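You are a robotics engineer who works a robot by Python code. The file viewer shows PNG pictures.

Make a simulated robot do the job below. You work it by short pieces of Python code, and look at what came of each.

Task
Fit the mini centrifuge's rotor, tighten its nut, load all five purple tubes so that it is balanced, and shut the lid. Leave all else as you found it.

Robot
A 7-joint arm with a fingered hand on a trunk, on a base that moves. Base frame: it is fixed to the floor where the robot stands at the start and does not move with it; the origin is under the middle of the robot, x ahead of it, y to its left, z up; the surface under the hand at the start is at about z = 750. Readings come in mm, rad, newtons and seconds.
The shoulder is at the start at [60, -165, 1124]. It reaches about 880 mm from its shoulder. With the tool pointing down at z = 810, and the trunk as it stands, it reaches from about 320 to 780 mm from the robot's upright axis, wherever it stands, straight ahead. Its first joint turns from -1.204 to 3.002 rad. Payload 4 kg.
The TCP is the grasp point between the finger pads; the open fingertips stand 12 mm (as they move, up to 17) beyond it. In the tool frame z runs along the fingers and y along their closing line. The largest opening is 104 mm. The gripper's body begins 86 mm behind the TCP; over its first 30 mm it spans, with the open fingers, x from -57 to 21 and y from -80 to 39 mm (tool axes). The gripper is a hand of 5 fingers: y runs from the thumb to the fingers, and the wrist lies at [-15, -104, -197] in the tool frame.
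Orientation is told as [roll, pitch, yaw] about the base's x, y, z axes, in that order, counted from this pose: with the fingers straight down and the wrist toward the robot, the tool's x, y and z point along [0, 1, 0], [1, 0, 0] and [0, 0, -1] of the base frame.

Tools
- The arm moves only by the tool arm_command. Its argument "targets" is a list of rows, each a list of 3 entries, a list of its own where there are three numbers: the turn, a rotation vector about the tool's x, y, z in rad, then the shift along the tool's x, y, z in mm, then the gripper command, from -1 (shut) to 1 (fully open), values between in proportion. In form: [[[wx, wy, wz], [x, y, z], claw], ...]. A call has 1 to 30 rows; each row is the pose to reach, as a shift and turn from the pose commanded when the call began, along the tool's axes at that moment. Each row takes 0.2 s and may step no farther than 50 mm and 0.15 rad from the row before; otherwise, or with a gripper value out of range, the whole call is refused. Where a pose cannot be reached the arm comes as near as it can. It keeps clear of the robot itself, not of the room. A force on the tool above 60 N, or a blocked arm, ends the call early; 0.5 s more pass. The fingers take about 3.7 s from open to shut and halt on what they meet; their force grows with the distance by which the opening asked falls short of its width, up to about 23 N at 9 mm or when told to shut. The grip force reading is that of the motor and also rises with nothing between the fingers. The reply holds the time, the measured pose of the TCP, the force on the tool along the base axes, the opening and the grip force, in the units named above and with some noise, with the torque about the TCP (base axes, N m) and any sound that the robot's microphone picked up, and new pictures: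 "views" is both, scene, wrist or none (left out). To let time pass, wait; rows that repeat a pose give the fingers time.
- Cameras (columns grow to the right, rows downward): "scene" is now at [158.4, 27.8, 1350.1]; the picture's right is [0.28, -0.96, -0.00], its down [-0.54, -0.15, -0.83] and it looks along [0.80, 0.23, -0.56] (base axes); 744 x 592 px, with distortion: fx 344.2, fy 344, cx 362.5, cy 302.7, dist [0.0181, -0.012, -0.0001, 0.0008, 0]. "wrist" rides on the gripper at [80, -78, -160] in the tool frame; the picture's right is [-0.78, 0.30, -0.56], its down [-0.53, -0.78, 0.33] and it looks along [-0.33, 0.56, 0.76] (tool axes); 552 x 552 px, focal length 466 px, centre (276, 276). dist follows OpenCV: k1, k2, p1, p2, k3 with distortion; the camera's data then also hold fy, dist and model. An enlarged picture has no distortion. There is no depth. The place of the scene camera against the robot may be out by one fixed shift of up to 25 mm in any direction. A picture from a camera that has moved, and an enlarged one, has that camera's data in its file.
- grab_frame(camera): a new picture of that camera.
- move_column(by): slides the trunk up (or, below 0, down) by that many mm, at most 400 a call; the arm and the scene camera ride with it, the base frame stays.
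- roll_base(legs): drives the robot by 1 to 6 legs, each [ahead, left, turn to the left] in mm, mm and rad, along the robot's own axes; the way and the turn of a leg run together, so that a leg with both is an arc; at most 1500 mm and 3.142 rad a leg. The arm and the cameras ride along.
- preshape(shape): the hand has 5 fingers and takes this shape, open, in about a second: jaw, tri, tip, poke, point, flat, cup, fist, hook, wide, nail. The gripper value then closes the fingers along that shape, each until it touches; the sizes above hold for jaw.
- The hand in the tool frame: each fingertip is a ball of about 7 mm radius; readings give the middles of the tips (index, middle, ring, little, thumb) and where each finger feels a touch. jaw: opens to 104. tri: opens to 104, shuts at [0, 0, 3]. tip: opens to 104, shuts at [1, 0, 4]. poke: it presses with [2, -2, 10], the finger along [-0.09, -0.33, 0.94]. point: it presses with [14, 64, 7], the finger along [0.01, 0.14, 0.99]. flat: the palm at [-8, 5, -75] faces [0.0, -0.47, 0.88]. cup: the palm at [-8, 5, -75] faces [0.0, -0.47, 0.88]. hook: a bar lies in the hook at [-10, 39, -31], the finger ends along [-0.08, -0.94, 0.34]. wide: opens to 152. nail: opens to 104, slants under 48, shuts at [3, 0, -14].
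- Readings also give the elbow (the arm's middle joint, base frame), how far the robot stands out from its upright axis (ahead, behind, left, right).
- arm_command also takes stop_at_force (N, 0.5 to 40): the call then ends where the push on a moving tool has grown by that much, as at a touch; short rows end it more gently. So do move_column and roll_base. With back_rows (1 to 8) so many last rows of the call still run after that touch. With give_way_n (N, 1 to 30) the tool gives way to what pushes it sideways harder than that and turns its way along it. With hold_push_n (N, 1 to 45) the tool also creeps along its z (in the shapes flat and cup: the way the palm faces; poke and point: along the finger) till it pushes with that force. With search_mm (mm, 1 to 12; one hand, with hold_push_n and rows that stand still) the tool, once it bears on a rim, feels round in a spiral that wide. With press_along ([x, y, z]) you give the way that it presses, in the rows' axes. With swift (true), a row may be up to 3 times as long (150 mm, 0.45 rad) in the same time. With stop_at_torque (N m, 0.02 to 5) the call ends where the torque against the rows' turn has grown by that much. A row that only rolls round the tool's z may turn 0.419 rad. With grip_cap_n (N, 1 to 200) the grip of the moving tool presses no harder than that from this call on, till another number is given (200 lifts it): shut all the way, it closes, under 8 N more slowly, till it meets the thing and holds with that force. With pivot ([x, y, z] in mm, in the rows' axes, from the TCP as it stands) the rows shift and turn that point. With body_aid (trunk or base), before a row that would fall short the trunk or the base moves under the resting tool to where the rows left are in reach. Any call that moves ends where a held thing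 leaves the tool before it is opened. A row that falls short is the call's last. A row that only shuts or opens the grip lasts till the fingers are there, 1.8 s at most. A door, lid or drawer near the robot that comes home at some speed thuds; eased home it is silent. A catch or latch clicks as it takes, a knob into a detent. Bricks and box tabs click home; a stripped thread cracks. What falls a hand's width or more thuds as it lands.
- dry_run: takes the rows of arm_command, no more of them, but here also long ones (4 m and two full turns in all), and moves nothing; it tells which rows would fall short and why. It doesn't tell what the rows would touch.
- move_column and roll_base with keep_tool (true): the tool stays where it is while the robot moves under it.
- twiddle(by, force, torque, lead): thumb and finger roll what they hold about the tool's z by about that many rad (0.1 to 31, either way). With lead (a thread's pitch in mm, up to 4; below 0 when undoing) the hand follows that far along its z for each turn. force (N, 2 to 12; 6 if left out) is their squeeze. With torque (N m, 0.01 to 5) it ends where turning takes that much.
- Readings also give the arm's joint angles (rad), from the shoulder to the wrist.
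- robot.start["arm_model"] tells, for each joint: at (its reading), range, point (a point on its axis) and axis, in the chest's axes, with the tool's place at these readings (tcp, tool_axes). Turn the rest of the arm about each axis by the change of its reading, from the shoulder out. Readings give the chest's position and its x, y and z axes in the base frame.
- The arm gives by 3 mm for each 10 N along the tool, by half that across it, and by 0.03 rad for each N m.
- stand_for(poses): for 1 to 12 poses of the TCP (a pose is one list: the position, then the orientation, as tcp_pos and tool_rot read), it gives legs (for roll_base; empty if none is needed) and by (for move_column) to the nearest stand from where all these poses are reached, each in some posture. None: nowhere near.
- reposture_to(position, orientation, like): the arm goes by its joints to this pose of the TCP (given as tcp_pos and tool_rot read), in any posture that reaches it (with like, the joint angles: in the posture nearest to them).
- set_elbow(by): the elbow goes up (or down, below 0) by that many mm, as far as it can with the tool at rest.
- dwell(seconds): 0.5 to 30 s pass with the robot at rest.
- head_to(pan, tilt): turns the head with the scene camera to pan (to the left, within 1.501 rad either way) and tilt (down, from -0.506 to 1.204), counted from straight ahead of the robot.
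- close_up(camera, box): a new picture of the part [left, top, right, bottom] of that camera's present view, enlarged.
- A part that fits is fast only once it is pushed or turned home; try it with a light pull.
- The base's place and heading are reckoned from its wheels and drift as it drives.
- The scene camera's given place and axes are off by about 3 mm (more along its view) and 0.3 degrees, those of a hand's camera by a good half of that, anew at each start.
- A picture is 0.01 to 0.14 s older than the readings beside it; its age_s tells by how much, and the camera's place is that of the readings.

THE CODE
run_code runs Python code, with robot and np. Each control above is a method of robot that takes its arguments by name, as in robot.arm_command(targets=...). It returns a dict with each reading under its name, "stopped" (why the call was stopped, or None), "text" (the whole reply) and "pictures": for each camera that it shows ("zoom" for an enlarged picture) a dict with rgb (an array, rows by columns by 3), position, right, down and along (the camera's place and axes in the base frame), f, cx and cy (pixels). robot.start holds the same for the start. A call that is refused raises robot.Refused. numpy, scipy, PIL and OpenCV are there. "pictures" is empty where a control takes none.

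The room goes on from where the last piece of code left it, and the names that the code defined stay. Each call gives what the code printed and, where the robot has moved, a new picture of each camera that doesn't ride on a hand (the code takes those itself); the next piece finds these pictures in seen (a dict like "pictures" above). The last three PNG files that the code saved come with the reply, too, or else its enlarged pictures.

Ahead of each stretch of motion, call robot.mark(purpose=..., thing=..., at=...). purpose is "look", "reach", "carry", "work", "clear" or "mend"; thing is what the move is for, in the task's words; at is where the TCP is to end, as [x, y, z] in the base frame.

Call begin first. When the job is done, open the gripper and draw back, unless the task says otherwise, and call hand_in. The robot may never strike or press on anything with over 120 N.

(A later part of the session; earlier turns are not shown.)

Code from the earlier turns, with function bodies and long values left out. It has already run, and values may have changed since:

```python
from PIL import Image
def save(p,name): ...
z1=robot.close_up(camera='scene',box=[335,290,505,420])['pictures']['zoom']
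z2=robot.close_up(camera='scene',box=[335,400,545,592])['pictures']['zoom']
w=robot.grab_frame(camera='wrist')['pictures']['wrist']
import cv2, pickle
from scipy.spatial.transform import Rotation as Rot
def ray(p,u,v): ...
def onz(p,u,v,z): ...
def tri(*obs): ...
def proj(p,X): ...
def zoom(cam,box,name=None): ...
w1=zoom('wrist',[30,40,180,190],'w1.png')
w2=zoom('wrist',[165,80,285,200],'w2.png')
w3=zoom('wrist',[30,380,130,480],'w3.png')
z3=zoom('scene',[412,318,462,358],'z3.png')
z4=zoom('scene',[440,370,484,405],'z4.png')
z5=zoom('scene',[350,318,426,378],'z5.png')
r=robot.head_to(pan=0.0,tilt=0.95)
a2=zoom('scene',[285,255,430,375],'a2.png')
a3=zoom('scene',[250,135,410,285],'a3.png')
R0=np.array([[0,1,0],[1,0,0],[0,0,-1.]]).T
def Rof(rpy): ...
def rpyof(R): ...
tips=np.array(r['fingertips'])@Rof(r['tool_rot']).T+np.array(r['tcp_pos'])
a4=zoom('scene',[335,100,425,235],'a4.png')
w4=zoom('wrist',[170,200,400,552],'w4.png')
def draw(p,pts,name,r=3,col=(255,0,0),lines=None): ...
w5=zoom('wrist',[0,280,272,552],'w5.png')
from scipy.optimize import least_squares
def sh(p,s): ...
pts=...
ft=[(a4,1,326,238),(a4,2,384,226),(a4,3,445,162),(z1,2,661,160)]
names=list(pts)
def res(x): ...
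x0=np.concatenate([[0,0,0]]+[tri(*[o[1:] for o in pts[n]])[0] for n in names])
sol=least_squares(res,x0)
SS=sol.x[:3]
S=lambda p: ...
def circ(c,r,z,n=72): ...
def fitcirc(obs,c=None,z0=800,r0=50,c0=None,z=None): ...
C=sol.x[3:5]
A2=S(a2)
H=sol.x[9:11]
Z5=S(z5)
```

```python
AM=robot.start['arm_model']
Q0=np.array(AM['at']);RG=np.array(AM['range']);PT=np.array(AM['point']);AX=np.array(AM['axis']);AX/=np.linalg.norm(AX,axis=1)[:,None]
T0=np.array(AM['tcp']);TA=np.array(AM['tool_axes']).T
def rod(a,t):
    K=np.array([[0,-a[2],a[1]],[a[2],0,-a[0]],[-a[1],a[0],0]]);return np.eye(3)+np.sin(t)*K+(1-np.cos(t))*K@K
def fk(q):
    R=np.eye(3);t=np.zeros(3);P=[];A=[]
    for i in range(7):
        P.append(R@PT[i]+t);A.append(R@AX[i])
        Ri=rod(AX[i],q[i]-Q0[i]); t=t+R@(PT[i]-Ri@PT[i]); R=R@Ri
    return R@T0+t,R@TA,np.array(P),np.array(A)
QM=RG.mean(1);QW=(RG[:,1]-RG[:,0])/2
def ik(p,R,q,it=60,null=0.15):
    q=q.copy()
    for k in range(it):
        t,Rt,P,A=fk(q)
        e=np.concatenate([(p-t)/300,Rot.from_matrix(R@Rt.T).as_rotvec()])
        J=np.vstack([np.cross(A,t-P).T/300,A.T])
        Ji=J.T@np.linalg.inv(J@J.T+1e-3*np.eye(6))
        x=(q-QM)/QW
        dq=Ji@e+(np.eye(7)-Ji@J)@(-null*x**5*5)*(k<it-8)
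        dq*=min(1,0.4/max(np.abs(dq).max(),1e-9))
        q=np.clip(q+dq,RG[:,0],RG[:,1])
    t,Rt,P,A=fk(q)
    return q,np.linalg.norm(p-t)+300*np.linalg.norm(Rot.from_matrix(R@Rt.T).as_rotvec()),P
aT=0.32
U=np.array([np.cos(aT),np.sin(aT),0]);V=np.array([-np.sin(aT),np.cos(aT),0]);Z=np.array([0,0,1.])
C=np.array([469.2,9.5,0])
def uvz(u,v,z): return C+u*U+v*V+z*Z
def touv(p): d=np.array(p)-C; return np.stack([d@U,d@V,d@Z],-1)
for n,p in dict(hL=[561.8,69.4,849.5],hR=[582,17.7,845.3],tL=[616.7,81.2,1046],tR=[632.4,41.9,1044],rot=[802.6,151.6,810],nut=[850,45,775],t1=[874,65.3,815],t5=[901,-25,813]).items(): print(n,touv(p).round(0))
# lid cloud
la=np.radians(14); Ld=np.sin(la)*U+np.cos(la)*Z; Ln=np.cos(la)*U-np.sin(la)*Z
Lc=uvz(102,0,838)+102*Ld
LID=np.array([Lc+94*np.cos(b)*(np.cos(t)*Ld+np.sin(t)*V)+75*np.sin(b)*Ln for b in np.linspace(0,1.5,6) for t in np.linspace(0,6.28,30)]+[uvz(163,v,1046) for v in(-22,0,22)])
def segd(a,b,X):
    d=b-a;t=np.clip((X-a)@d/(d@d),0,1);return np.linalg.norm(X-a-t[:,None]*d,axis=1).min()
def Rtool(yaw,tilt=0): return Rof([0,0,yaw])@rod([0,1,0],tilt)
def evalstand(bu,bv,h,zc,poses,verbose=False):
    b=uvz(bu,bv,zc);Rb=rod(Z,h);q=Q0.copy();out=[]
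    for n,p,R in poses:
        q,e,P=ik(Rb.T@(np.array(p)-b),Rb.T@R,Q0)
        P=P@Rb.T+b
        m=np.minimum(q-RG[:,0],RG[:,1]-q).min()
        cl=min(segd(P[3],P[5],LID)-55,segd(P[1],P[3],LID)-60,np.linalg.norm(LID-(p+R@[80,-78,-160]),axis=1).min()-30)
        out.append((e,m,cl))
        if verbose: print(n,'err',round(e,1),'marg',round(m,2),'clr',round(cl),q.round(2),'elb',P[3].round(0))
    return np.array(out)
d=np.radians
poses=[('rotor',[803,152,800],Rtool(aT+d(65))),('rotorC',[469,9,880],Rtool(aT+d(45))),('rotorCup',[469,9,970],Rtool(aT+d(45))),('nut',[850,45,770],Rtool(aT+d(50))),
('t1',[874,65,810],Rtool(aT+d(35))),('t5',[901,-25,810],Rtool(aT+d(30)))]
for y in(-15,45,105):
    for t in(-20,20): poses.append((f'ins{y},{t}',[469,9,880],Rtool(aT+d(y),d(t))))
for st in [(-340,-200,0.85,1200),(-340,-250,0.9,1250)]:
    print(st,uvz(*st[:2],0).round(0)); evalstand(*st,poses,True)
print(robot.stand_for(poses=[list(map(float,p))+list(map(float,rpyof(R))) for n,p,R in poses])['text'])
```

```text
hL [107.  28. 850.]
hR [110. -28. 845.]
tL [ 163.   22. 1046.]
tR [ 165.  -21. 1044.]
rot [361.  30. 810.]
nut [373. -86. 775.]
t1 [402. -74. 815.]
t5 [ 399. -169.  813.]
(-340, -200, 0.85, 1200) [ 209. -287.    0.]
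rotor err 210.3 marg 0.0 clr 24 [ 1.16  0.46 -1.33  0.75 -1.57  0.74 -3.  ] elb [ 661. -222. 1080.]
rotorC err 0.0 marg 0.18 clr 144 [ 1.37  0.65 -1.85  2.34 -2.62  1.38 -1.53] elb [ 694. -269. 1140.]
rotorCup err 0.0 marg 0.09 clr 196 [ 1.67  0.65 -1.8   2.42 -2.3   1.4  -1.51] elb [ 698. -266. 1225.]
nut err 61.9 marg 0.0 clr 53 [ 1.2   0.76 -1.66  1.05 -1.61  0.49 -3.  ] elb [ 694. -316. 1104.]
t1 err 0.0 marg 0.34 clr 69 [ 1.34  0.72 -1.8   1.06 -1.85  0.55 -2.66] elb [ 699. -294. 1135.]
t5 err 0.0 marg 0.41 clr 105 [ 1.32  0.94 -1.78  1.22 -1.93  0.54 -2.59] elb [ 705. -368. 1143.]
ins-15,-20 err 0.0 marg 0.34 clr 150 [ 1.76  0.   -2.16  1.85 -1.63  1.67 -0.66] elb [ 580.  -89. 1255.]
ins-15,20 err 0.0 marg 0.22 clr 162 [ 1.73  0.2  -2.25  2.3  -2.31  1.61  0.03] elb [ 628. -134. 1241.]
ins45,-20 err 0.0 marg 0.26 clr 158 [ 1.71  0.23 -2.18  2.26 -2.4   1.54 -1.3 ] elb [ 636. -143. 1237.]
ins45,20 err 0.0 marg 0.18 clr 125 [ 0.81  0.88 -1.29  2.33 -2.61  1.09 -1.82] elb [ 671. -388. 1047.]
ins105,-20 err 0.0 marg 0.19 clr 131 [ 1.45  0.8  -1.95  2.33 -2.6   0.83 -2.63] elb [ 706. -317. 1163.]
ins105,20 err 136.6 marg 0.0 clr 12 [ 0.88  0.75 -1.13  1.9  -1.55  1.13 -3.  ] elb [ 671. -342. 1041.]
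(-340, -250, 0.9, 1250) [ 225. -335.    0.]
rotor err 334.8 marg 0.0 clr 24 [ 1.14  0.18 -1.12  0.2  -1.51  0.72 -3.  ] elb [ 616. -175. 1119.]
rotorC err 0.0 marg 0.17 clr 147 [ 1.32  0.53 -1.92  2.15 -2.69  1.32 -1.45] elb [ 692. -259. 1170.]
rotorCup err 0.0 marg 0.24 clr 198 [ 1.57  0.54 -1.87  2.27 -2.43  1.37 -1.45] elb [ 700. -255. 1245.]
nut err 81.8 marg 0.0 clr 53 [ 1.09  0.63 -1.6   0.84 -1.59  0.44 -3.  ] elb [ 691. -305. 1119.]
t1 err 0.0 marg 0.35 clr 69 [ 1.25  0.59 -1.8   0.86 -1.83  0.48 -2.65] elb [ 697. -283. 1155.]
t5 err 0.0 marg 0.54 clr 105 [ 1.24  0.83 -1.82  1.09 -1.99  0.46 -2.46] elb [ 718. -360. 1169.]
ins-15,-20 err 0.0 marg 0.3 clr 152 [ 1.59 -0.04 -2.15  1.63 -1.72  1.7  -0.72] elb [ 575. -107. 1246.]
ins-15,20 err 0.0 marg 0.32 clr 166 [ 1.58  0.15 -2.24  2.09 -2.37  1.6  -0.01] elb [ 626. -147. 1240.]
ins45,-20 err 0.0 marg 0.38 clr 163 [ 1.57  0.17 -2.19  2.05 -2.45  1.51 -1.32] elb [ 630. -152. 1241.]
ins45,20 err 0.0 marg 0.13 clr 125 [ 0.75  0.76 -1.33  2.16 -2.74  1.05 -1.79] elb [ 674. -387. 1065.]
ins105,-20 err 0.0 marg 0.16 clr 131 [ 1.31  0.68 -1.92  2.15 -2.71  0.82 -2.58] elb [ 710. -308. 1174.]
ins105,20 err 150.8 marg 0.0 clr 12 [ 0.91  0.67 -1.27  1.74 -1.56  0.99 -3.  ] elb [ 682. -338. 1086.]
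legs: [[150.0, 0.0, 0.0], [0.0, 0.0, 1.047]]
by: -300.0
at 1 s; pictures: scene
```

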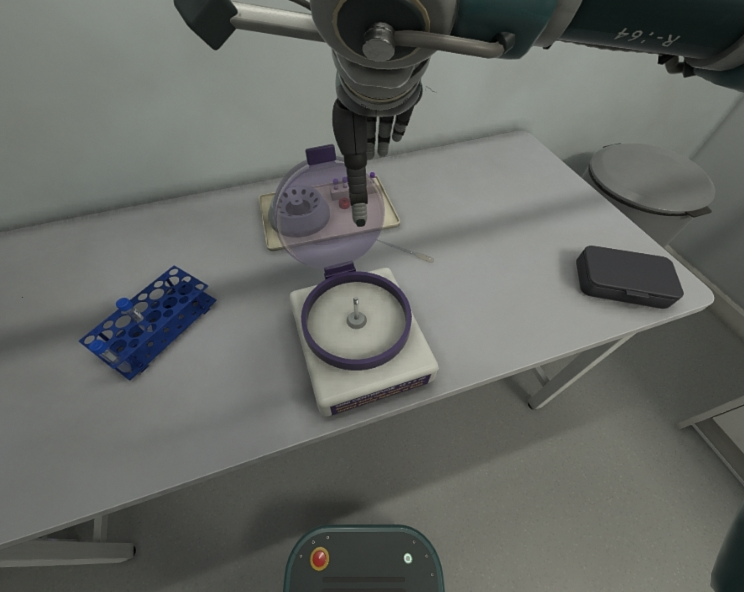

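```python
def ang1(a,p,q):
    p=p-a*(a@p);q=q-a*(a@q);return np.arctan2(a@np.cross(p,q),p@q)
def dec3(a1,a2,a3,R):
    p=a3;q=R@a3;c=a1@a2
    al=(c*(a2@p)-a1@q)/(c*c-1);be=(c*(a1@q)-a2@p)/(c*c-1);x=np.cross(a1,a2)
    g2=(1-al*al-be*be-2*al*be*c)/(x@x)
    if g2<0: return []
    out=[]
    for g in(np.sqrt(g2),-np.sqrt(g2)):
        z=al*a1+be*a2+g*x;t2=ang1(a2,p,z);t1=ang1(a1,z,q)
        R3=(rod(a1,t1)@rod(a2,t2)).T@R;t3=ang1(a3,a2,R3@a2);out.append(np.array([t1,t2,t3]))
    return out
wrap=lambda q,m:(q-m+np.pi)%(2*np.pi)-np.pi+m
SH=PT[1];EL=PT[3];WR=PT[5];WT=TA.T@(WR-T0);L1=np.linalg.norm(EL-SH);L2=np.linalg.norm(WR-EL)
def frame(a,b):
    a=a/np.linalg.norm(a);b=b-a*(a@b);b/=np.linalg.norm(b);return np.stack([a,b,np.cross(a,b)],1)
def ikall(p,R,sw=np.radians(np.arange(10,150,10)),sgn=1):
    W=p+R@WT;D=np.linalg.norm(W-SH);c=(D*D-L1*L1-L2*L2)/(2*L1*L2)
    if abs(c)>=1: return []
    q4=np.arccos(c);R4=rod(AX[3],q4-Q0[3]);W0=EL+R4@(WR-EL);F0=frame(W0-SH,EL-SH);a=(W-SH)/D
    dn=-Z+a*a[2];dn/=np.linalg.norm(dn);rt=np.cross(dn,a);out=[]
    for s in sw:
        Rs=frame(a,np.cos(s)*dn+np.sin(s)*rt)@F0.T
        for t in dec3(*AX[:3],Rs):
            qa=wrap(Q0[:3]+t,QM[:3])
            if qa[1]>1.57 or qa[1]<-1.57: continue
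            for t2 in dec3(*AX[4:],(Rs@R4).T@R@TA.T):
                qb=wrap(Q0[4:]+t2,np.array([-1.5,0,-1.5]) if sgn>0 else np.zeros(3))
                if qb[1]*sgn<0: continue
                q=np.r_[qa,q4,qb];out.append((s,q,np.minimum(q-RG[:,0],RG[:,1]-q).min(),SH+Rs@(EL-SH),W))
    return out
def best(st,p,R,sgn=1):
    b=uvz(st[0],st[1],st[3]);Rb=rod(Z,st[2]);p=np.array(p,float)
    o=ikall(Rb.T@(p-b),Rb.T@R,sgn=sgn)
    if not o: return -9,0,None,None
    s,q,m,E,W=max(o,key=lambda x:x[2]);E=Rb@E+b;W=Rb@W+b
    cl=min(segd(E,W,LID)-45,np.linalg.norm(LID-(p+R@[80,-78,-160]),axis=1).min()-25)
    return m,cl,q,E
print(WT,L1,L2)
for st in [(-340,-100,0.9,1124),(-340,-100,1.2,1124),(-340,-180,0.9,1124),(-340,-180,1.2,1124),(-340,-260,1.2,1124),(-380,-180,1.2,1124),(-380,-180,1.2,1000),(-340,-180,1.2,1250)]:
    print(st,uvz(*st[:2],0).round(0))
    for n,p in [('rotor',[803,152,800]),('nut',[850,45,770]),('t1',[874,65,810]),('C',[469,9,880]),('Cup',[469,9,970])]:
        print('  ',n,' '.join('%d:%.2f/%d'%(y,*best(st,p,Rtool(aT+d(y)))[:2]) for y in(-45,-20,0,15,30,45,60,75,90,110)))
```

```text
[ -15.02667 -104.41209 -197.20495] 340.615208116138 320.6191822084262
(-340, -100, 0.9, 1124) [ 178. -192.    0.]
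   rotor -45:0.56/-3 -20:0.62/-1 0:0.60/5 15:0.66/18 30:0.63/35 45:0.15/26 60:-0.42/26 75:-0.86/38 90:0.04/61 110:0.43/35
   nut -45:0.61/29 -20:0.59/32 0:0.59/49 15:0.65/52 30:0.45/46 45:-0.21/54 60:-0.72/71 75:-1.11/96 90:0.49/125 110:0.40/98
   t1 -45:0.60/55 -20:0.62/58 0:0.66/74 15:0.72/80 30:0.30/73 45:-0.28/76 60:-0.74/91 75:-1.12/114 90:0.48/142 110:-9.00/0
   C -45:0.30/126 -20:0.15/126 0:0.04/118 15:-0.02/109 30:-0.05/141 45:-0.05/162 60:-0.01/146 75:0.05/129 90:0.13/109 110:-0.53/77
   Cup -45:0.30/170 -20:0.15/205 0:0.04/180 15:-0.02/169 30:-0.05/137 45:-0.05/115 60:-0.02/117 75:0.04/125 90:0.02/163 110:-0.36/106
(-340, -100, 1.2, 1124) [ 178. -192.    0.]
   rotor -45:0.54/13 -20:0.57/4 0:0.55/9 15:0.60/20 30:0.66/37 45:0.21/26 60:-0.39/26 75:-0.83/38 90:-0.16/61 110:0.75/91
   nut -45:0.65/32 -20:0.56/32 0:0.55/49 15:0.65/52 30:0.44/46 45:-0.24/54 60:-0.74/71 75:-0.32/96 90:0.52/125 110:0.67/136
   t1 -45:0.56/60 -20:0.58/60 0:0.62/75 15:0.72/80 30:0.30/73 45:-0.30/76 60:-0.75/91 75:-1.11/114 90:0.41/142 110:0.47/113
   C -45:0.13/97 -20:-0.01/81 0:-0.12/78 15:-0.17/94 30:-0.20/156 45:-0.19/173 60:-0.15/152 75:-0.08/131 90:-0.08/109 110:-0.59/77
   Cup -45:0.13/170 -20:-0.02/179 0:-0.12/135 15:-0.18/126 30:-0.21/97 45:-0.20/110 60:-0.15/113 75:-0.08/100 90:-0.03/140 110:-0.33/63
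(-340, -180, 0.9, 1124) [ 203. -268.    0.]
   rotor -45:0.55/-18 -20:0.67/-4 0:0.65/5 15:0.69/19 30:0.68/37 45:0.23/26 60:-0.34/26 75:-0.81/38 90:-1.21/61 110:-9.00/0
   nut -45:0.62/29 -20:0.60/33 0:0.59/49 15:0.63/52 30:0.61/46 45:0.00/54 60:-0.56/71 75:-0.99/96 90:0.28/125 110:0.27/102
   t1 -45:0.61/53 -20:0.65/60 0:0.67/76 15:0.77/80 30:0.45/73 45:-0.12/76 60:-0.62/91 75:-1.03/114 90:0.11/142 110:-9.00/0
   C -45:0.39/126 -20:0.38/169 0:0.28/145 15:0.21/134 30:0.16/122 45:0.14/129 60:0.15/137 75:0.20/122 90:0.27/109 110:-0.34/77
   Cup -45:0.40/170 -20:0.40/205 0:0.28/223 15:0.21/190 30:0.16/178 45:0.14/149 60:0.15/144 75:0.19/134 90:0.23/163 110:-0.27/129
(-340, -180, 1.2, 1124) [ 203. -268.    0.]
   rotor -45:0.52/8 -20:0.62/5 0:0.59/11 15:0.62/22 30:0.74/38 45:0.35/26 60:-0.25/26 75:-0.73/38 90:-1.10/61 110:0.60/97
   nut -45:0.61/34 -20:0.62/33 0:0.57/49 15:0.62/52 30:0.66/46 45:0.05/54 60:-0.55/71 75:-0.96/96 90:0.19/125 110:0.64/156
   t1 -45:0.59/63 -20:0.61/64 0:0.62/77 15:0.71/80 30:0.51/73 45:-0.08/76 60:-0.59/91 75:-0.98/114 90:0.17/142 110:0.42/120
   C -45:0.32/126 -20:0.23/143 0:0.11/103 15:0.04/96 30:-0.00/100 45:-0.02/137 60:-0.01/140 75:0.04/120 90:0.11/108 110:-0.32/77
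   Cup -45:0.33/170 -20:0.23/205 0:0.11/190 15:0.04/177 30:-0.01/138 45:-0.03/109 60:-0.01/110 75:0.04/104 90:0.11/125 110:-0.24/126
(-340, -260, 1.2, 1124) [ 228. -344.    0.]
   rotor -45:0.52/-9 -20:0.66/0 0:0.64/10 15:0.67/22 30:0.78/38 45:0.39/26 60:-0.19/26 75:-0.68/38 90:-1.10/61 110:0.23/58
   nut -45:0.58/34 -20:0.62/34 0:0.62/49 15:0.62/52 30:0.70/46 45:0.27/54 60:-0.39/71 75:-0.85/96 90:0.02/125 110:0.51/148
   t1 -45:0.57/60 -20:0.65/64 0:0.64/77 15:0.71/80 30:0.58/73 45:0.07/76 60:-0.47/91 75:-0.90/114 90:-1.27/142 110:0.16/126
   C -45:0.31/126 -20:0.35/154 0:0.37/161 15:0.29/143 30:0.23/118 45:0.20/114 60:0.20/121 75:0.23/114 90:0.29/105 110:-0.15/77
   Cup -45:0.29/170 -20:0.39/205 0:0.37/229 15:0.29/202 30:0.23/189 45:0.19/155 60:0.19/128 75:0.22/121 90:0.28/149 110:-0.15/133
(-380, -180, 1.2, 1124) [ 165. -281.    0.]
   rotor -45:0.58/-19 -20:0.65/-6 0:0.64/2 15:0.70/16 30:0.61/35 45:0.10/26 60:-0.45/26 75:-0.89/38 90:-1.28/61 110:-9.00/0
   nut -45:0.66/26 -20:0.66/31 0:0.66/49 15:0.69/52 30:0.45/46 45:-0.19/54 60:-0.71/71 75:-1.11/96 90:0.59/125 110:-9.00/0
   t1 -45:0.64/49 -20:0.65/56 0:0.69/73 15:0.71/80 30:0.29/73 45:-0.28/76 60:-0.75/91 75:-1.15/114 90:0.36/134 110:-9.00/0
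   C -45:0.32/126 -20:0.27/160 0:0.16/129 15:0.10/128 30:0.06/132 45:0.06/154 60:0.09/145 75:0.14/129 90:0.14/109 110:-0.49/77
   Cup -45:0.25/170 -20:0.27/205 0:0.16/209 15:0.10/174 30:0.06/168 45:0.06/143 60:0.09/140 75:0.14/128 90:0.06/163 110:-0.37/122
(-380, -180, 1.2, 1000) [ 165. -281.    0.]
   rotor -45:0.42/-23 -20:0.57/-15 0:0.71/-1 15:0.78/11 30:0.51/31 45:0.08/26 60:-0.36/26 75:-0.75/38 90:-1.11/61 110:0.26/9
   nut -45:0.46/24 -20:0.68/31 0:0.67/49 15:0.68/52 30:0.34/46 45:-0.14/54 60:-0.57/71 75:-0.93/96 90:-0.25/125 110:0.42/116
   t1 -45:0.47/41 -20:0.66/53 0:0.76/70 15:0.58/80 30:0.22/73 45:-0.23/76 60:-0.63/91 75:-0.99/114 90:-1.35/114 110:-9.00/0
   C -45:0.28/126 -20:0.26/169 0:0.19/151 15:0.13/141 30:0.09/115 45:0.09/116 60:0.11/112 75:0.17/100 90:0.07/105 110:-0.30/60
   Cup -45:0.18/170 -20:0.26/205 0:0.30/226 15:0.26/214 30:0.23/204 45:0.23/170 60:0.25/157 75:0.30/138 90:0.16/113 110:-0.14/54
(-340, -180, 1.2, 1250) [ 203. -268.    0.]
   rotor -45:0.69/1 -20:0.62/10 0:0.52/13 15:0.51/23 30:0.62/38 45:0.40/26 60:-0.45/26 75:-0.98/38 90:0.45/61 110:-9.00/0
   nut -45:0.66/32 -20:0.56/33 0:0.43/49 15:0.42/52 30:0.63/46 45:-0.11/54 60:-0.82/71 75:0.59/96 90:0.54/99 110:-9.00/0
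   t1 -45:0.73/62 -20:0.56/65 0:0.56/77 15:0.60/80 30:0.64/73 45:-0.23/76 60:-0.82/91 75:0.27/114 90:0.40/111 110:-9.00/0
   C -45:0.32/124 -20:0.32/128 0:0.29/131 15:0.23/138 30:0.11/150 45:-0.05/150 60:0.01/153 75:0.23/132 90:0.28/109 110:0.03/77
   Cup -45:0.34/170 -20:0.26/205 0:0.15/172 15:0.08/169 30:0.03/157 45:0.01/175 60:0.03/188 75:0.08/174 90:0.14/163 110:-0.26/135
at 1 s; pictures: none, as the robot has not moved
```

```python
for st in [(-340,-260,0.8,1124),(-330,-280,0.7,1124),(-330,-320,0.9,1124),(-330,-220,0.6,1124)]:
    print(st,uvz(*st[:2],0).round(0))
    for n,p in [('rotor',[803,152,800]),('rotorup',[803,152,900]),('nut',[850,45,770]),('t1',[874,65,810]),('Cup',[469,9,970]),('via',uvz(110,-200,950)),('via2',uvz(0,-130,950))]:
        print('  ',n,' '.join('%d:%.2f/%d'%(y,*best(st,p,Rtool(aT+d(y)))[:2]) for y in(-45,-20,0,15,30,45,60)))
    for t in(-35,-17,0,17,35):
        print('   C',t,' '.join('%d:%.2f/%d'%(y,*best(st,[469,9,880],Rtool(aT+d(y),d(t)))[:2]) for y in(-90,-70,-45,-20,0,15,30,45,60,75,90)))
    for t in(-17,17):
        print('   t1',t,' '.join('%d:%.2f/%d'%(y,*best(st,[874,65,810],Rtool(aT+d(y),d(t)))[:2]) for y in(-45,-20,0,15,30,45,60)))
```

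```text
(-340, -260, 0.8, 1124) [ 228. -344.    0.]
   rotor -45:-9.00/0 -20:0.31/-31 0:0.50/-6 15:0.59/10 30:0.59/32 45:0.10/26 60:-0.45/26
   rotorup -45:-9.00/0 -20:0.39/20 0:0.55/37 15:0.63/53 30:0.56/74 45:0.13/63 60:-0.34/63
   nut -45:0.53/15 -20:0.64/31 0:0.63/49 15:0.69/52 30:0.61/46 45:0.06/54 60:-0.51/71
   t1 -45:0.22/21 -20:0.66/55 0:0.73/75 15:0.81/80 30:0.44/73 45:-0.10/76 60:-0.62/91
   Cup -45:0.26/170 -20:0.36/205 0:0.44/229 15:0.52/230 30:0.46/217 45:0.42/192 60:0.42/179
   via -45:0.30/80 -20:0.31/110 0:0.23/138 15:0.20/160 30:0.20/179 45:0.24/197 60:0.30/212
   via2 -45:0.40/144 -20:0.29/187 0:0.17/217 15:0.11/234 30:0.07/237 45:0.06/231 60:0.08/228
   C -35 -90:0.15/-17 -70:0.09/13 -45:0.04/79 -20:0.08/144 0:0.11/162 15:0.17/170 30:0.22/176 45:0.28/180 60:0.37/162 75:0.40/183 90:0.30/190
   C -17 -90:0.24/-1 -70:0.20/40 -45:0.18/98 -20:0.22/153 0:0.29/170 15:0.33/176 30:0.39/179 45:0.51/165 60:0.44/144 75:0.40/142 90:0.40/145
   C 0 -90:0.21/49 -70:0.21/81 -45:0.26/126 -20:0.34/169 0:0.41/178 15:0.49/178 30:0.46/153 45:0.43/139 60:0.43/134 75:0.46/124 90:0.45/109
   C 17 -90:0.17/101 -70:0.21/128 -45:0.29/161 -20:0.40/181 0:0.42/168 15:0.37/152 30:0.36/148 45:0.39/134 60:0.46/112 75:0.55/84 90:0.04/58
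   C 35 -90:0.07/153 -70:0.13/173 -45:0.24/178 -20:0.37/180 0:0.28/180 15:0.15/168 30:0.25/144 45:0.40/110 60:0.53/75 75:0.21/40 90:-0.11/7
   t1 -17 -45:-9.00/0 -20:-9.00/0 0:0.58/40 15:0.66/53 30:0.60/46 45:0.33/36 60:-0.19/47
   t1 17 -45:0.63/38 -20:0.61/66 0:0.77/102 15:0.74/103 30:0.12/111 45:-0.43/124 60:-9.00/0
(-330, -280, 0.7, 1124) [ 244. -360.    0.]
   rotor -45:-9.00/0 -20:-9.00/0 0:0.24/-14 15:0.35/5 30:0.42/26 45:0.00/26 60:-0.56/26
   rotorup -45:-9.00/0 -20:-9.00/0 0:0.31/32 15:0.41/50 30:0.46/71 45:0.06/63 60:-0.41/63
   nut -45:0.24/2 -20:0.53/30 0:0.64/49 15:0.71/52 30:0.60/46 45:0.04/54 60:-0.52/71
   t1 -45:-9.00/0 -20:0.44/50 0:0.58/72 15:0.66/80 30:0.41/73 45:-0.12/76 60:-0.65/91
   Cup -45:0.12/170 -20:0.24/205 0:0.32/229 15:0.41/220 30:0.51/219 45:0.53/205 60:0.53/181
   via -45:0.38/80 -20:0.39/110 0:0.30/138 15:0.26/160 30:0.26/179 45:0.29/197 60:0.34/212
   via2 -45:0.35/144 -20:0.39/187 0:0.27/217 15:0.20/236 30:0.16/237 45:0.14/237 60:0.16/228
   C -35 -90:0.03/-17 -70:-0.04/13 -45:-0.08/79 -20:-0.06/144 0:-0.01/154 15:0.05/159 30:0.11/163 45:0.18/167 60:0.30/153 75:0.37/173 90:0.35/193
   C -17 -90:0.11/-1 -70:0.06/40 -45:0.05/98 -20:0.09/151 0:0.16/159 15:0.22/164 30:0.28/168 45:0.40/156 60:0.49/159 75:0.51/158 90:0.50/150
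   C 0 -90:0.08/49 -70:0.08/81 -45:0.13/126 -20:0.22/162 0:0.30/167 15:0.37/169 30:0.49/158 45:0.53/149 60:0.53/139 75:0.56/127 90:0.48/109
   C 17 -90:0.03/101 -70:0.07/128 -45:0.16/161 -20:0.29/171 0:0.42/173 15:0.47/163 30:0.46/157 45:0.48/136 60:0.55/112 75:0.59/84 90:0.04/58
   C 35 -90:-0.06/153 -70:0.00/161 -45:0.12/165 -20:0.32/171 0:0.36/184 15:0.21/172 30:0.26/144 45:0.49/110 60:0.61/75 75:0.23/40 90:-0.11/7
   t1 -17 -45:-9.00/0 -20:-9.00/0 0:0.33/31 15:0.49/49 30:0.55/46 45:0.28/36 60:-0.22/47
   t1 17 -45:0.49/34 -20:0.64/65 0:0.75/102 15:0.73/103 30:0.11/111 45:-0.46/124 60:-9.00/0
(-330, -320, 0.9, 1124) [ 257. -398.    0.]
   rotor -45:-9.00/0 -20:-9.00/0 0:0.44/-7 15:0.55/10 30:0.60/32 45:0.15/26 60:-0.39/26
   rotorup -45:-9.00/0 -20:0.19/14 0:0.51/37 15:0.60/54 30:0.59/74 45:0.18/63 60:-0.28/63
   nut -45:0.39/14 -20:0.66/32 0:0.63/49 15:0.67/52 30:0.68/46 45:0.22/54 60:-0.38/71
   t1 -45:-9.00/0 -20:0.61/57 0:0.73/76 15:0.80/80 30:0.55/73 45:0.03/76 60:-0.49/91
   Cup -45:0.22/170 -20:0.30/205 0:0.38/229 15:0.50/228 30:0.58/225 45:0.54/200 60:0.53/186
   via -45:0.30/80 -20:0.37/110 0:0.28/138 15:0.23/160 30:0.22/179 45:0.24/197 60:0.29/212
   via2 -45:0.40/144 -20:0.41/187 0:0.29/217 15:0.22/236 30:0.16/238 45:0.14/229 60:0.15/228
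   C -35 -90:0.08/-17 -70:-0.00/13 -45:-0.00/79 -20:0.03/144 0:0.08/166 15:0.14/174 30:0.18/180 45:0.25/183 60:0.38/164 75:0.45/167 90:0.37/179
   C -17 -90:0.18/-1 -70:0.15/40 -45:0.13/98 -20:0.19/153 0:0.25/172 15:0.29/177 30:0.37/162 45:0.48/165 60:0.56/165 75:0.52/153 90:0.51/141
   C 0 -90:0.17/49 -70:0.17/81 -45:0.23/126 -20:0.30/169 0:0.37/178 15:0.46/164 30:0.57/163 45:0.55/150 60:0.54/139 75:0.56/121 90:0.54/109
   C 17 -90:0.12/101 -70:0.17/128 -45:0.25/161 -20:0.36/182 0:0.48/181 15:0.49/157 30:0.47/152 45:0.48/135 60:0.54/111 75:0.63/84 90:0.14/58
   C 35 -90:0.03/153 -70:0.11/177 -45:0.22/182 -20:0.38/182 0:0.40/179 15:0.24/172 30:0.23/143 45:0.47/110 60:0.59/75 75:0.33/40 90:-0.05/7
   t1 -17 -45:-9.00/0 -20:-9.00/0 0:0.47/39 15:0.66/54 30:0.62/46 45:0.41/36 60:-0.04/47
   t1 17 -45:0.64/40 -20:0.61/66 0:0.73/102 15:0.84/103 30:0.27/111 45:-0.30/124 60:-0.85/143
(-330, -220, 0.6, 1124) [ 225. -303.    0.]
   rotor -45:-9.00/0 -20:0.15/-32 0:0.34/-10 15:0.42/7 30:0.46/28 45:0.01/26 60:-0.54/26
   rotorup -45:-9.00/0 -20:0.23/18 0:0.38/35 15:0.46/50 30:0.49/72 45:0.05/63 60:-0.42/63
   nut -45:0.37/9 -20:0.56/30 0:0.65/49 15:0.73/52 30:0.52/46 45:-0.07/54 60:-0.61/71
   t1 -45:0.10/11 -20:0.49/50 0:0.61/71 15:0.68/80 30:0.33/73 45:-0.21/76 60:-0.72/91
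   Cup -45:0.18/170 -20:0.27/205 0:0.37/229 15:0.45/232 30:0.42/208 45:0.40/196 60:0.40/171
   via -45:0.35/80 -20:0.31/110 0:0.24/138 15:0.22/160 30:0.23/179 45:0.27/197 60:0.26/212
   via2 -45:0.40/144 -20:0.26/187 0:0.15/217 15:0.09/236 30:0.06/236 45:0.06/230 60:0.09/226
   C -35 -90:0.11/-17 -70:0.03/13 -45:-0.03/79 -20:-0.01/144 0:0.01/164 15:0.06/150 30:0.14/155 45:0.21/160 60:0.30/166 75:0.36/171 90:0.26/184
   C -17 -90:0.16/-1 -70:0.12/40 -45:0.10/98 -20:0.12/153 0:0.19/155 15:0.26/160 30:0.32/165 45:0.42/154 60:0.41/150 75:0.38/148 90:0.38/148
   C 0 -90:0.13/49 -70:0.12/81 -45:0.15/126 -20:0.24/158 0:0.34/164 15:0.42/168 30:0.43/158 45:0.40/145 60:0.41/137 75:0.45/127 90:0.43/109
   C 17 -90:0.06/101 -70:0.09/128 -45:0.17/159 -20:0.32/167 0:0.38/161 15:0.34/158 30:0.34/153 45:0.38/137 60:0.45/113 75:0.51/84 90:-0.04/58
   C 35 -90:-0.04/153 -70:0.01/175 -45:0.12/180 -20:0.31/167 0:0.25/184 15:0.13/170 30:0.30/144 45:0.41/110 60:0.54/75 75:0.14/40 90:-0.16/7
   t1 -17 -45:-9.00/0 -20:-9.00/0 0:0.41/34 15:0.53/49 30:0.53/46 45:0.25/36 60:-0.31/47
   t1 17 -45:0.52/36 -20:0.64/65 0:0.76/102 15:0.63/103 30:0.00/111 45:-0.54/124 60:-9.00/0
at 1 s; pictures: none, as the robot has not moved
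```

```python
robot.mark(purpose='look',thing='floor to the right of the robot',at=[480,2,1089])
r=robot.head_to(pan=-1.0,tilt=1.1)
```

```text
at 3 s; pictures: scene
```

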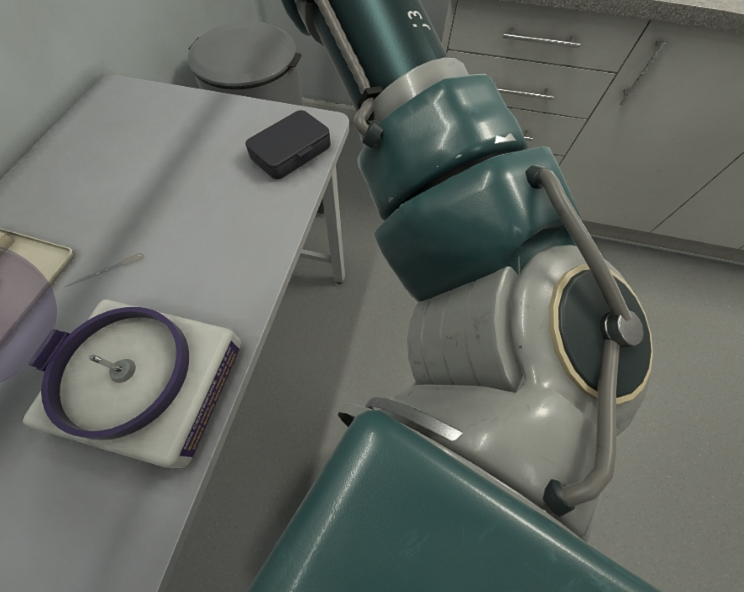

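```python
s2=r['pictures']['scene']
print(onz(s2,340,283,0),onz(s2,600,238,0))
goal=uvz(-335,-300,0);x,y,h=r['robot x, y, heading'];th=0.88-h
disp=rod(Z,-h-th/2)@(goal-[x,y,0])/(np.sin(th/2)/(th/2))
print(goal,disp)
robot.mark(purpose='reach',thing='rotor',at=[551,-10,1089])
r=robot.roll_base(legs=[[float(disp[0]),float(disp[1]),float(th)]]);print(r['text'])
r=robot.head_to(pan=0.0,tilt=0.82);print(r['text'])
s3=r['pictures']['scene']
w=robot.grab_frame(camera='wrist')['pictures']['wrist']; save(w,'w.png')
```

```text
[ 5.82367767e+02 -6.48400002e+02 -2.27373675e-13] [ -299.76352284 -1500.7517482      0.        ]
[ 245.57610313 -380.65042323    0.        ] [  59.52011304 -461.80323487    0.        ]
time: 6.1
tcp_pos: [559.8, -24.6, 1088.6]
tool_rot: [0.003, 0.002, 0.86]
wrist_force: [0.2, 0.0, -0.2]
moment: [0.0, 0.01, 0.0]
gripper_width: 103.8
gripper_force: 0.1
shape: jaw
fingertips: [[6.5, 58.6, 3.5], [-10.8, 59.2, 3.9], [-28.6, 59.2, 0.3], [-42.7, 56.8, -18.5], [-0.1, -58.3, 1.7]]
joint angles: [2.014, 0.55, -1.529, 2.016, -1.756, 1.587, -1.681]
elbow: [711.0, -352.4, 1253.9]
trunk travel left (down, up): [-619.0, 291.0]
robot x, y, heading: [249.1, -391.4, 0.865]
stands out: [557.0, 240.0, 240.0, 392.0]
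chest position: [252.2, -389.5, 1125.3]
chest axes: [[0.6518, 0.7584, -0.0028], [-0.7584, 0.6518, 0.0032], [0.0042, 0.0, 1.0]]
head pan, tilt: [-1.002, 1.1]
time: 7.8
tcp_pos: [559.5, -24.7, 1088.6]
tool_rot: [0.003, 0.002, 0.859]
wrist_force: [-0.2, 0.4, -0.1]
moment: [0.0, 0.03, -0.01]
gripper_width: 103.8
gripper_force: 0.1
shape: jaw
fingertips: [[6.5, 58.6, 3.5], [-10.8, 59.2, 3.9], [-28.6, 59.2, 0.3], [-42.7, 56.8, -18.5], [-0.1, -58.3, 1.7]]
joint angles: [2.014, 0.555, -1.529, 2.018, -1.756, 1.585, -1.682]
elbow: [708.8, -356.1, 1256.2]
trunk travel left (down, up): [-619.0, 291.0]
robot x, y, heading: [248.6, -391.2, 0.865]
stands out: [557.0, 240.0, 240.0, 391.0]
chest position: [250.2, -388.8, 1124.4]
chest axes: [[0.6525, 0.7578, -0.0025], [-0.7577, 0.6525, 0.0019], [0.003, 0.0007, 1.0]]
head pan, tilt: [0.002, 0.822]
at 8 s; pictures: scene, w.png
```

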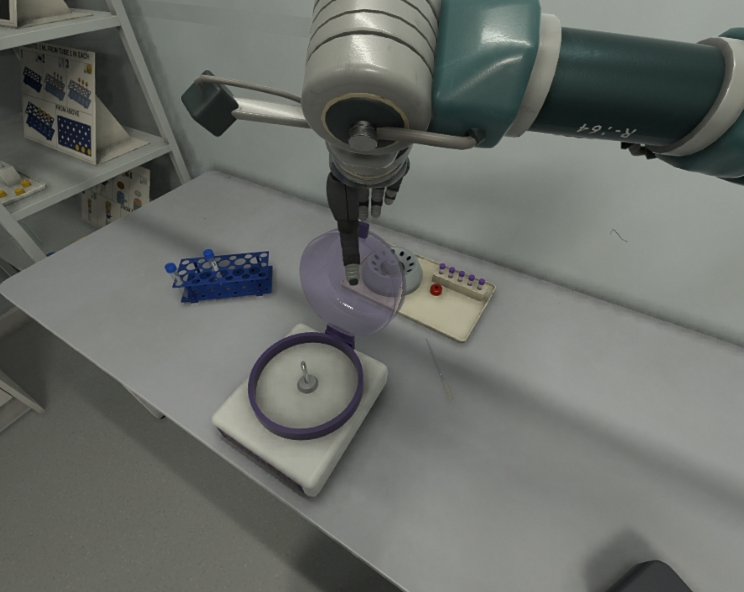

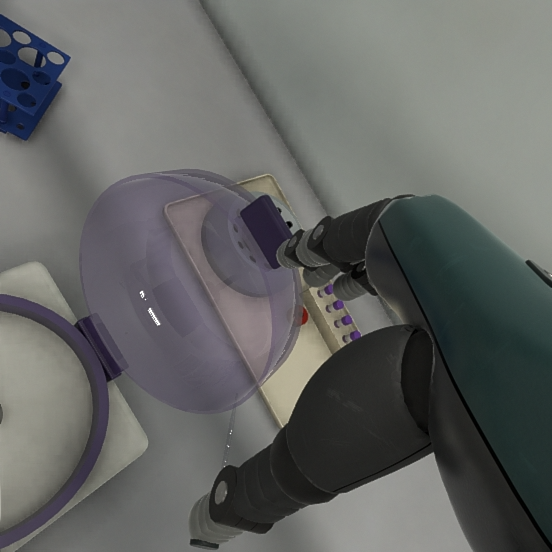

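```python
rS=r; wB=w
b1=zoom('scene',[360,232,436,304],'b1.png')
b2=zoom('scene',[422,250,498,310],'b2.png')
b3=zoom('scene',[240,320,385,445],'b3.png')
```

```text
at 8 s; pictures: b1.png, b2.png, b3.png
```

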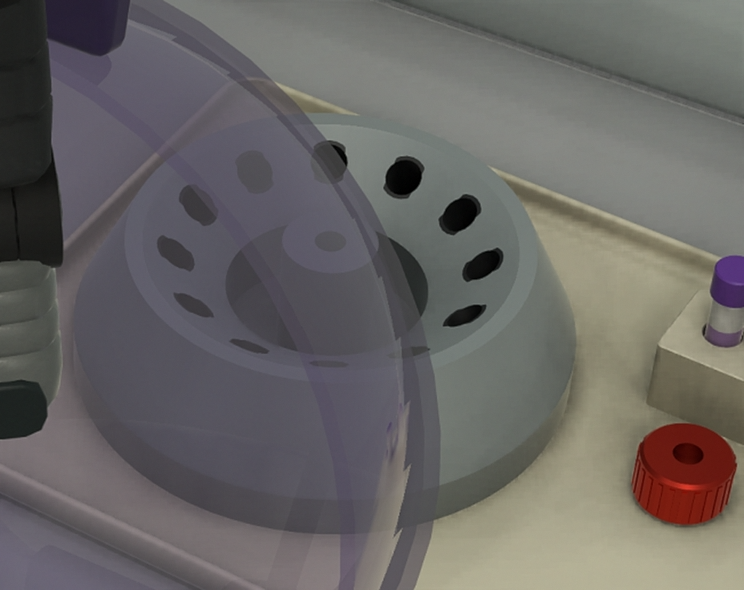

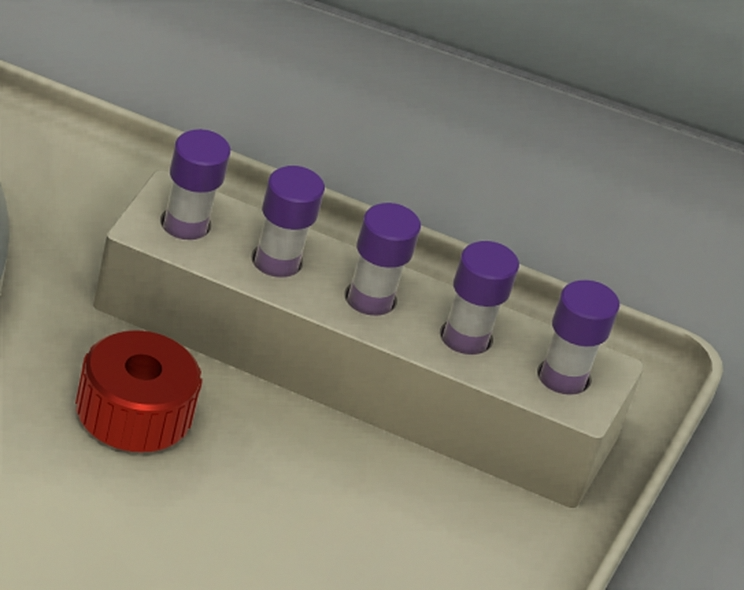

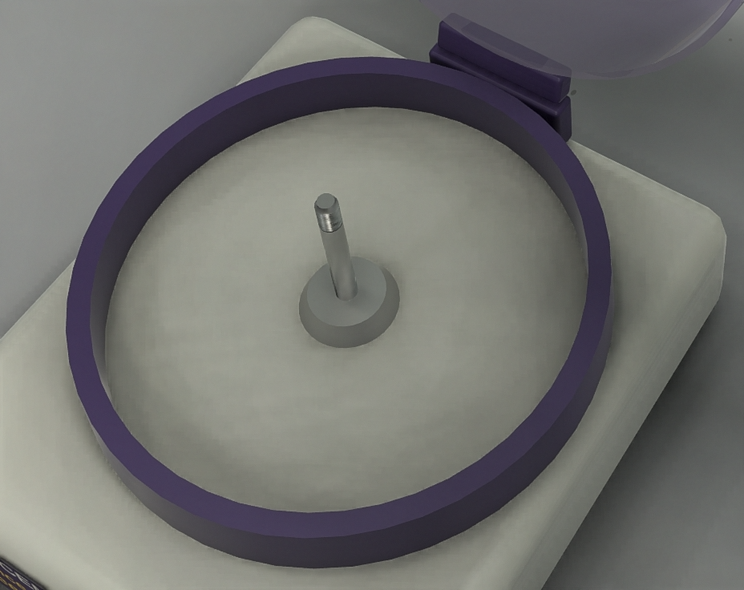

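```python
b4=zoom('scene',[290,185,440,350],'b4.png')
b5=zoom('wrist',[60,150,380,470],'b5.png')
b6=zoom('wrist',[290,270,370,350],'b6.png')
```

```text
at 8 s; pictures: b4.png, b5.png, b6.png
```

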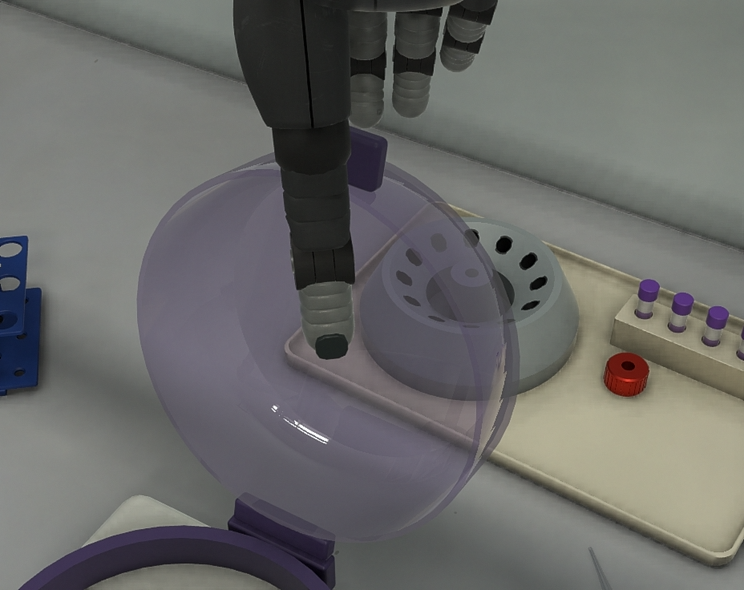

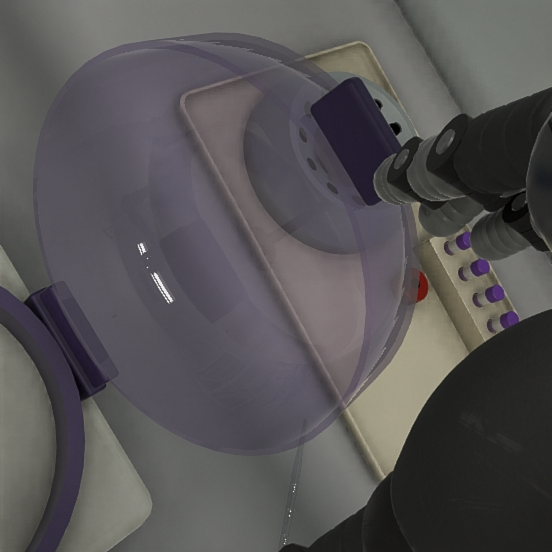

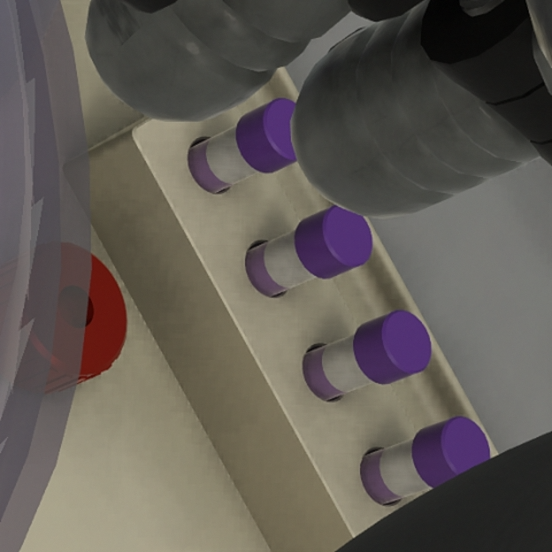

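```python
# obs: (kind, pic, u, v); kind: s/w new stand, S/W old stand
OB={n:[(c.upper(),p,u,v) for c,p,u,v in o] for n,o in pts.items()}
def add(n,*o): OB.setdefault(n,[]).extend(o)
add('shafttop',('s',b3,326,201));add('flange',('s',b3,346,292));add('hub',('s',b1,330,241))
add('t1',('s',b2,203,148));add('t2',('s',b2,296,185),('w',b6,347,236));add('t5',('s',b2,589,301))
add('t3',('s',b2,391,222),('w',b6,406,341),('S',z3,479,117),('W',w2,335,215))
add('t4',('s',b2,489,261),('w',b6,466,448),('W',w2,403,251))
add('nut',('s',b2,143,367),('S',z3,286,419),('w',b6,76,307),('S',a4,215,440))
add('hingeL',('s',b3,444,14),('w',b5,62,281));add('hingeR',('s',b3,570,69),('w',b5,118,373))
add('piptip',('s',b4,590,548),('w',b5,305,421))
add('rackTL',('s',b2,108,235),('w',b6,134,128),('S',z3,124,279))
add('rackBL',('s',b2,95,307),('S',z3,113,380))
add('trayNL',('s',b4,287,348),('w',b5,182,96),('S',a3,127,446))
add('trayNR',('s',b4,727,559),('S',a3,645,345),('W',w4,239,74))
def tipsof(r): return np.array(r['fingertips'])@Rof(r['tool_rot']).T+np.array(r['tcp_pos'])
tB=tipsof(rS)
FIX=[('S',p,tips[i],u,v,1.0) for p,i,u,v in ft]+[('s',b4,tB[1],366,108,1.0),('s',b4,tB[2],411,99,1.0),('s',b4,tB[3],458,55,1.0)]
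def cam(k,p,c=None):
    c=CAL if c is None else c
    q=dict(p);M=np.stack([p['right'],p['down'],p['along']],1);pos=np.array(p['position'],float)
    if k in'sS':
        pos=pos+rod(Z,0.865 if k=='s' else 0)@c[0:3]+M@c[15:18];M=M@Rot.from_rotvec(c[3:6]/1000).as_matrix()
    else:
        pos=pos+M@c[6:9];M=M@Rot.from_rotvec(c[9:12]/1000).as_matrix()
    if k in'SW':
        Rz=rod(Z,c[14]/1000);pos=Rz@(pos-C)+C+[c[12],c[13],0];M=Rz@M
    q['position']=pos;q['right'],q['down'],q['along']=M.T;return q
CAL=np.zeros(18);CAL[:3]=SS
PRI=np.array([12,12,12,4,4,4,1.5,1.5,2,2.5,2.5,2.5,20,20,30,2,2,3.])
PX={}
def BA(show=True):
    global CAL
    nm=[n for n in OB if len(OB[n])>1]
    def f(x):
        c=x[:18];out=list(c/PRI);cache={}
        def g(k,p):
            if id(p) not in cache: cache[id(p)]=cam(k,p,c)
            return cache[id(p)]
        for i,n in enumerate(nm):
            X=x[18+3*i:21+3*i]
            for k,p,u,v in OB[n]: out+=list((proj(g(k,p),X)-[u,v])/np.hypot(1.2,p['f']*0.001))
        for k,p,X,u,v,wt in FIX: out+=list((proj(g(k,p),X)-[u,v])/p['f']*400*wt)
        return np.array(out)
    x0=np.concatenate([CAL]+[tri(*[(cam(k,p),u,v) for k,p,u,v in OB[n]])[0] for n in nm])
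    s=least_squares(f,x0,loss='soft_l1');CAL=s.x[:18];sd=np.sqrt(np.diag(np.linalg.inv(s.jac.T@s.jac)));j=18
    if show: print('CAL',CAL.round(1),'\nsd',sd[:18].round(1))
    for i,n in enumerate(nm):
        PX[n]=s.x[18+3*i:21+3*i];m=2*len(OB[n])
        if show: print(n,PX[n].round(1),sd[18+3*i:21+3*i].round(1),np.abs(s.fun[j:j+m]).max().round(1))
        j+=m
    if show: print(s.fun[j:].round(1))
BA()
```

```text
CAL [-6.9 -7.8  9.3  9.9 -0.3 -0.7  4.3  1.3  0.7  6.6 -0.4  2.9  2.   8.3
 -9.5 -0.8 -0.4 -0.4] 
sd [4.2 2.6 4.1 4.  2.6 2.1 1.6 1.5 1.9 3.2 2.2 2.3 1.2 1.1 3.  2.  1.9 1.8]
shafttop [476.8  11.8 867.1] [1.5 1.  3. ] 0.9
flange [476.9  12.2 807. ] [1.5 1.  3.8] 1.1
hub [824.6 156.7 796.7] [3.9 2.5 4.9] 0.5
t1 [901.5  66.4 800.5] [4.8 1.9 5.1] 0.4
t2 [908.2  42.9 800.2] [4.9 1.7 5.1] 0.9
t5 [927.2 -27.5 799.9] [5.4 1.7 5.4] 1.2
piptip [745.7 -32.1 744.4] [3.1 1.3 5.4] 1.7
pipend [ 672.2 -157.6  746.6] [3.4 2.2 6.1] 0.6
hingeL [574.6  72.9 834.7] [2.  1.4 3.7] 5.7
hingeR [593.4  19.6 833.6] [2.  1.1 3.8] 3.3
t3 [914.6  19.7 800. ] [5.  1.7 5.2] 1.2
t4 [922.1  -3.5 798.8] [5.1 1.6 5.3] 0.9
nut [863.1  44.7 766.7] [4.4 1.7 5.4] 0.8
rackTL [885.8  77.2 774. ] [4.8 2.  5.5] 0.9
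rackBL [885.4  77.1 749.8] [4.8 2.1 5.8] 0.1
trayNL [713.4 220.  749.1] [4.  3.6 6.3] 1.7
trayNR [795.4 -93.2 752.4] [3.9 1.6 5.7] 2.5
[-0.7 -0.8  0.6 -0.8 -0.8  0.1  0.7  1.   0.3 -0.1  1.4  0.1 -0.3  0.5]
at 8 s; pictures: none, as the robot has not moved
```

```python
from scipy.interpolate import CubicSpline, PchipInterpolator
from scipy.spatial.transform import Slerp
for n in('hingeL','hingeR','trayNR','trayNL'): OB.pop(n)
G=lambda w: float(np.clip(2*w/104-1,-1,1))
ST={'r':r,'g':1.0}
def upd(r,show=True):
    ST['r']=r
    if show:
        print('stopped',r['stopped'],'t',r['time'],'pos',r['tcp_pos'],'rot',r['tool_rot'],'F',r['wrist_force'],'M',r['moment'],'w',r['gripper_width'],'gf',r['gripper_force'])
        print('   q',r['joint angles'],'elb',r['elbow'],'tips',r['fingertips'])
        known=('time','tcp_pos','tool_rot','wrist_force','moment','gripper_','shape','fingertips','joint angles','elbow','trunk','robot x','stands out','chest','head pan')
        for l in r['text'].split('\n'):
            if not l.startswith(known): print('   >>',l)
    return r
def pose(): return np.array(ST['r']['tcp_pos'],float),Rof(ST['r']['tool_rot'])
def plan(wps,v=220,om=0.6,nmin=2):
    p0,Ra=pose();P=[p0];RV=[np.zeros(3)];Gs=[ST['g']]
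    for wp in wps:
        p,R,g=(list(wp)+[None,None])[:3]
        P.append(np.array(p,float));RV.append(RV[-1] if R is None else Rot.from_matrix(Ra.T@R).as_rotvec());Gs.append(Gs[-1] if g is None else g)
    P=np.array(P);RV=np.array(RV)
    seg=np.maximum(np.maximum(np.linalg.norm(np.diff(P,axis=0),axis=1)/v,np.linalg.norm(np.diff(RV,axis=0),axis=1)/om),1e-3)
    s=np.r_[0,np.cumsum(seg)];f=PchipInterpolator(s,np.c_[P,RV,Gs])
    for n in range(max(nmin,int(np.ceil(s[-1]/0.2))+1),200):
        wgt=np.minimum(np.minimum(np.arange(n)+0.7,np.arange(n)[::-1]+0.5)/2.2,1);X=f(np.cumsum(wgt)/wgt.sum()*s[-1])
        D=np.diff(np.vstack([np.r_[p0,0,0,0,0],X]),axis=0)
        if np.linalg.norm(D[:,:3],axis=1).max()<min(49,v*0.2*1.2) and np.linalg.norm(D[:,3:6],axis=1).max()<0.145: break
    return [[x[3:6].tolist(),(Ra.T@(x[:3]-p0)).tolist(),float(np.clip(x[6],-1,1))] for x in X]
def go(wps,v=220,om=0.6,dry=False,show=True,hold=0,nmin=2,**kw):
    rows=plan(wps,v,om,nmin);rows+=[rows[-1]]*hold
    assert len(rows)<=30,len(rows)
    if dry: print(len(rows),robot.dry_run(targets=rows)['text']);return
    r=robot.arm_command(targets=rows,**kw);ST['g']=rows[-1][2]
    return upd(r,show)
def wr(name='w.png'):
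    p=robot.grab_frame(camera='wrist')['pictures']['wrist']; save(p,name); return p
Rr=Rtool(aT+d(30))
robot.mark(purpose='reach',thing='rotor',at=[820,156,795])
upd(robot.preshape(shape='tri'))
path=[([690,10,1085],Rr),([785,105,1030],Rr),([818,152,900],Rr,G(60))]
go(path,dry=True)
```

```text
stopped None t 8.7 pos [559.4, -24.7, 1088.7] rot [0.003, 0.002, 0.859] F [-0.1, 0.4, 0.1] M [-0.01, -0.01, 0.05] w 102.2 gf 0.0
   q [2.014, 0.555, -1.529, 2.018, -1.756, 1.585, -1.682] elb [708.8, -356.1, 1256.2] tips [[8.8, 58.1, 2.8], [-9.7, 59.2, 3.7], [-26.5, -6.9, -53.0], [-35.6, -9.2, -55.8], [-0.1, -58.3, 1.7]]
12 every row is in reach
fingertips at the last pose, as now bent (base frame): [[849.0, 202.0, 899.0], [863.0, 192.0, 898.0], [831.0, 131.0, 955.0], [837.0, 123.0, 958.0], [777.0, 110.0, 900.0]]
at 9 s; pictures: scene
```

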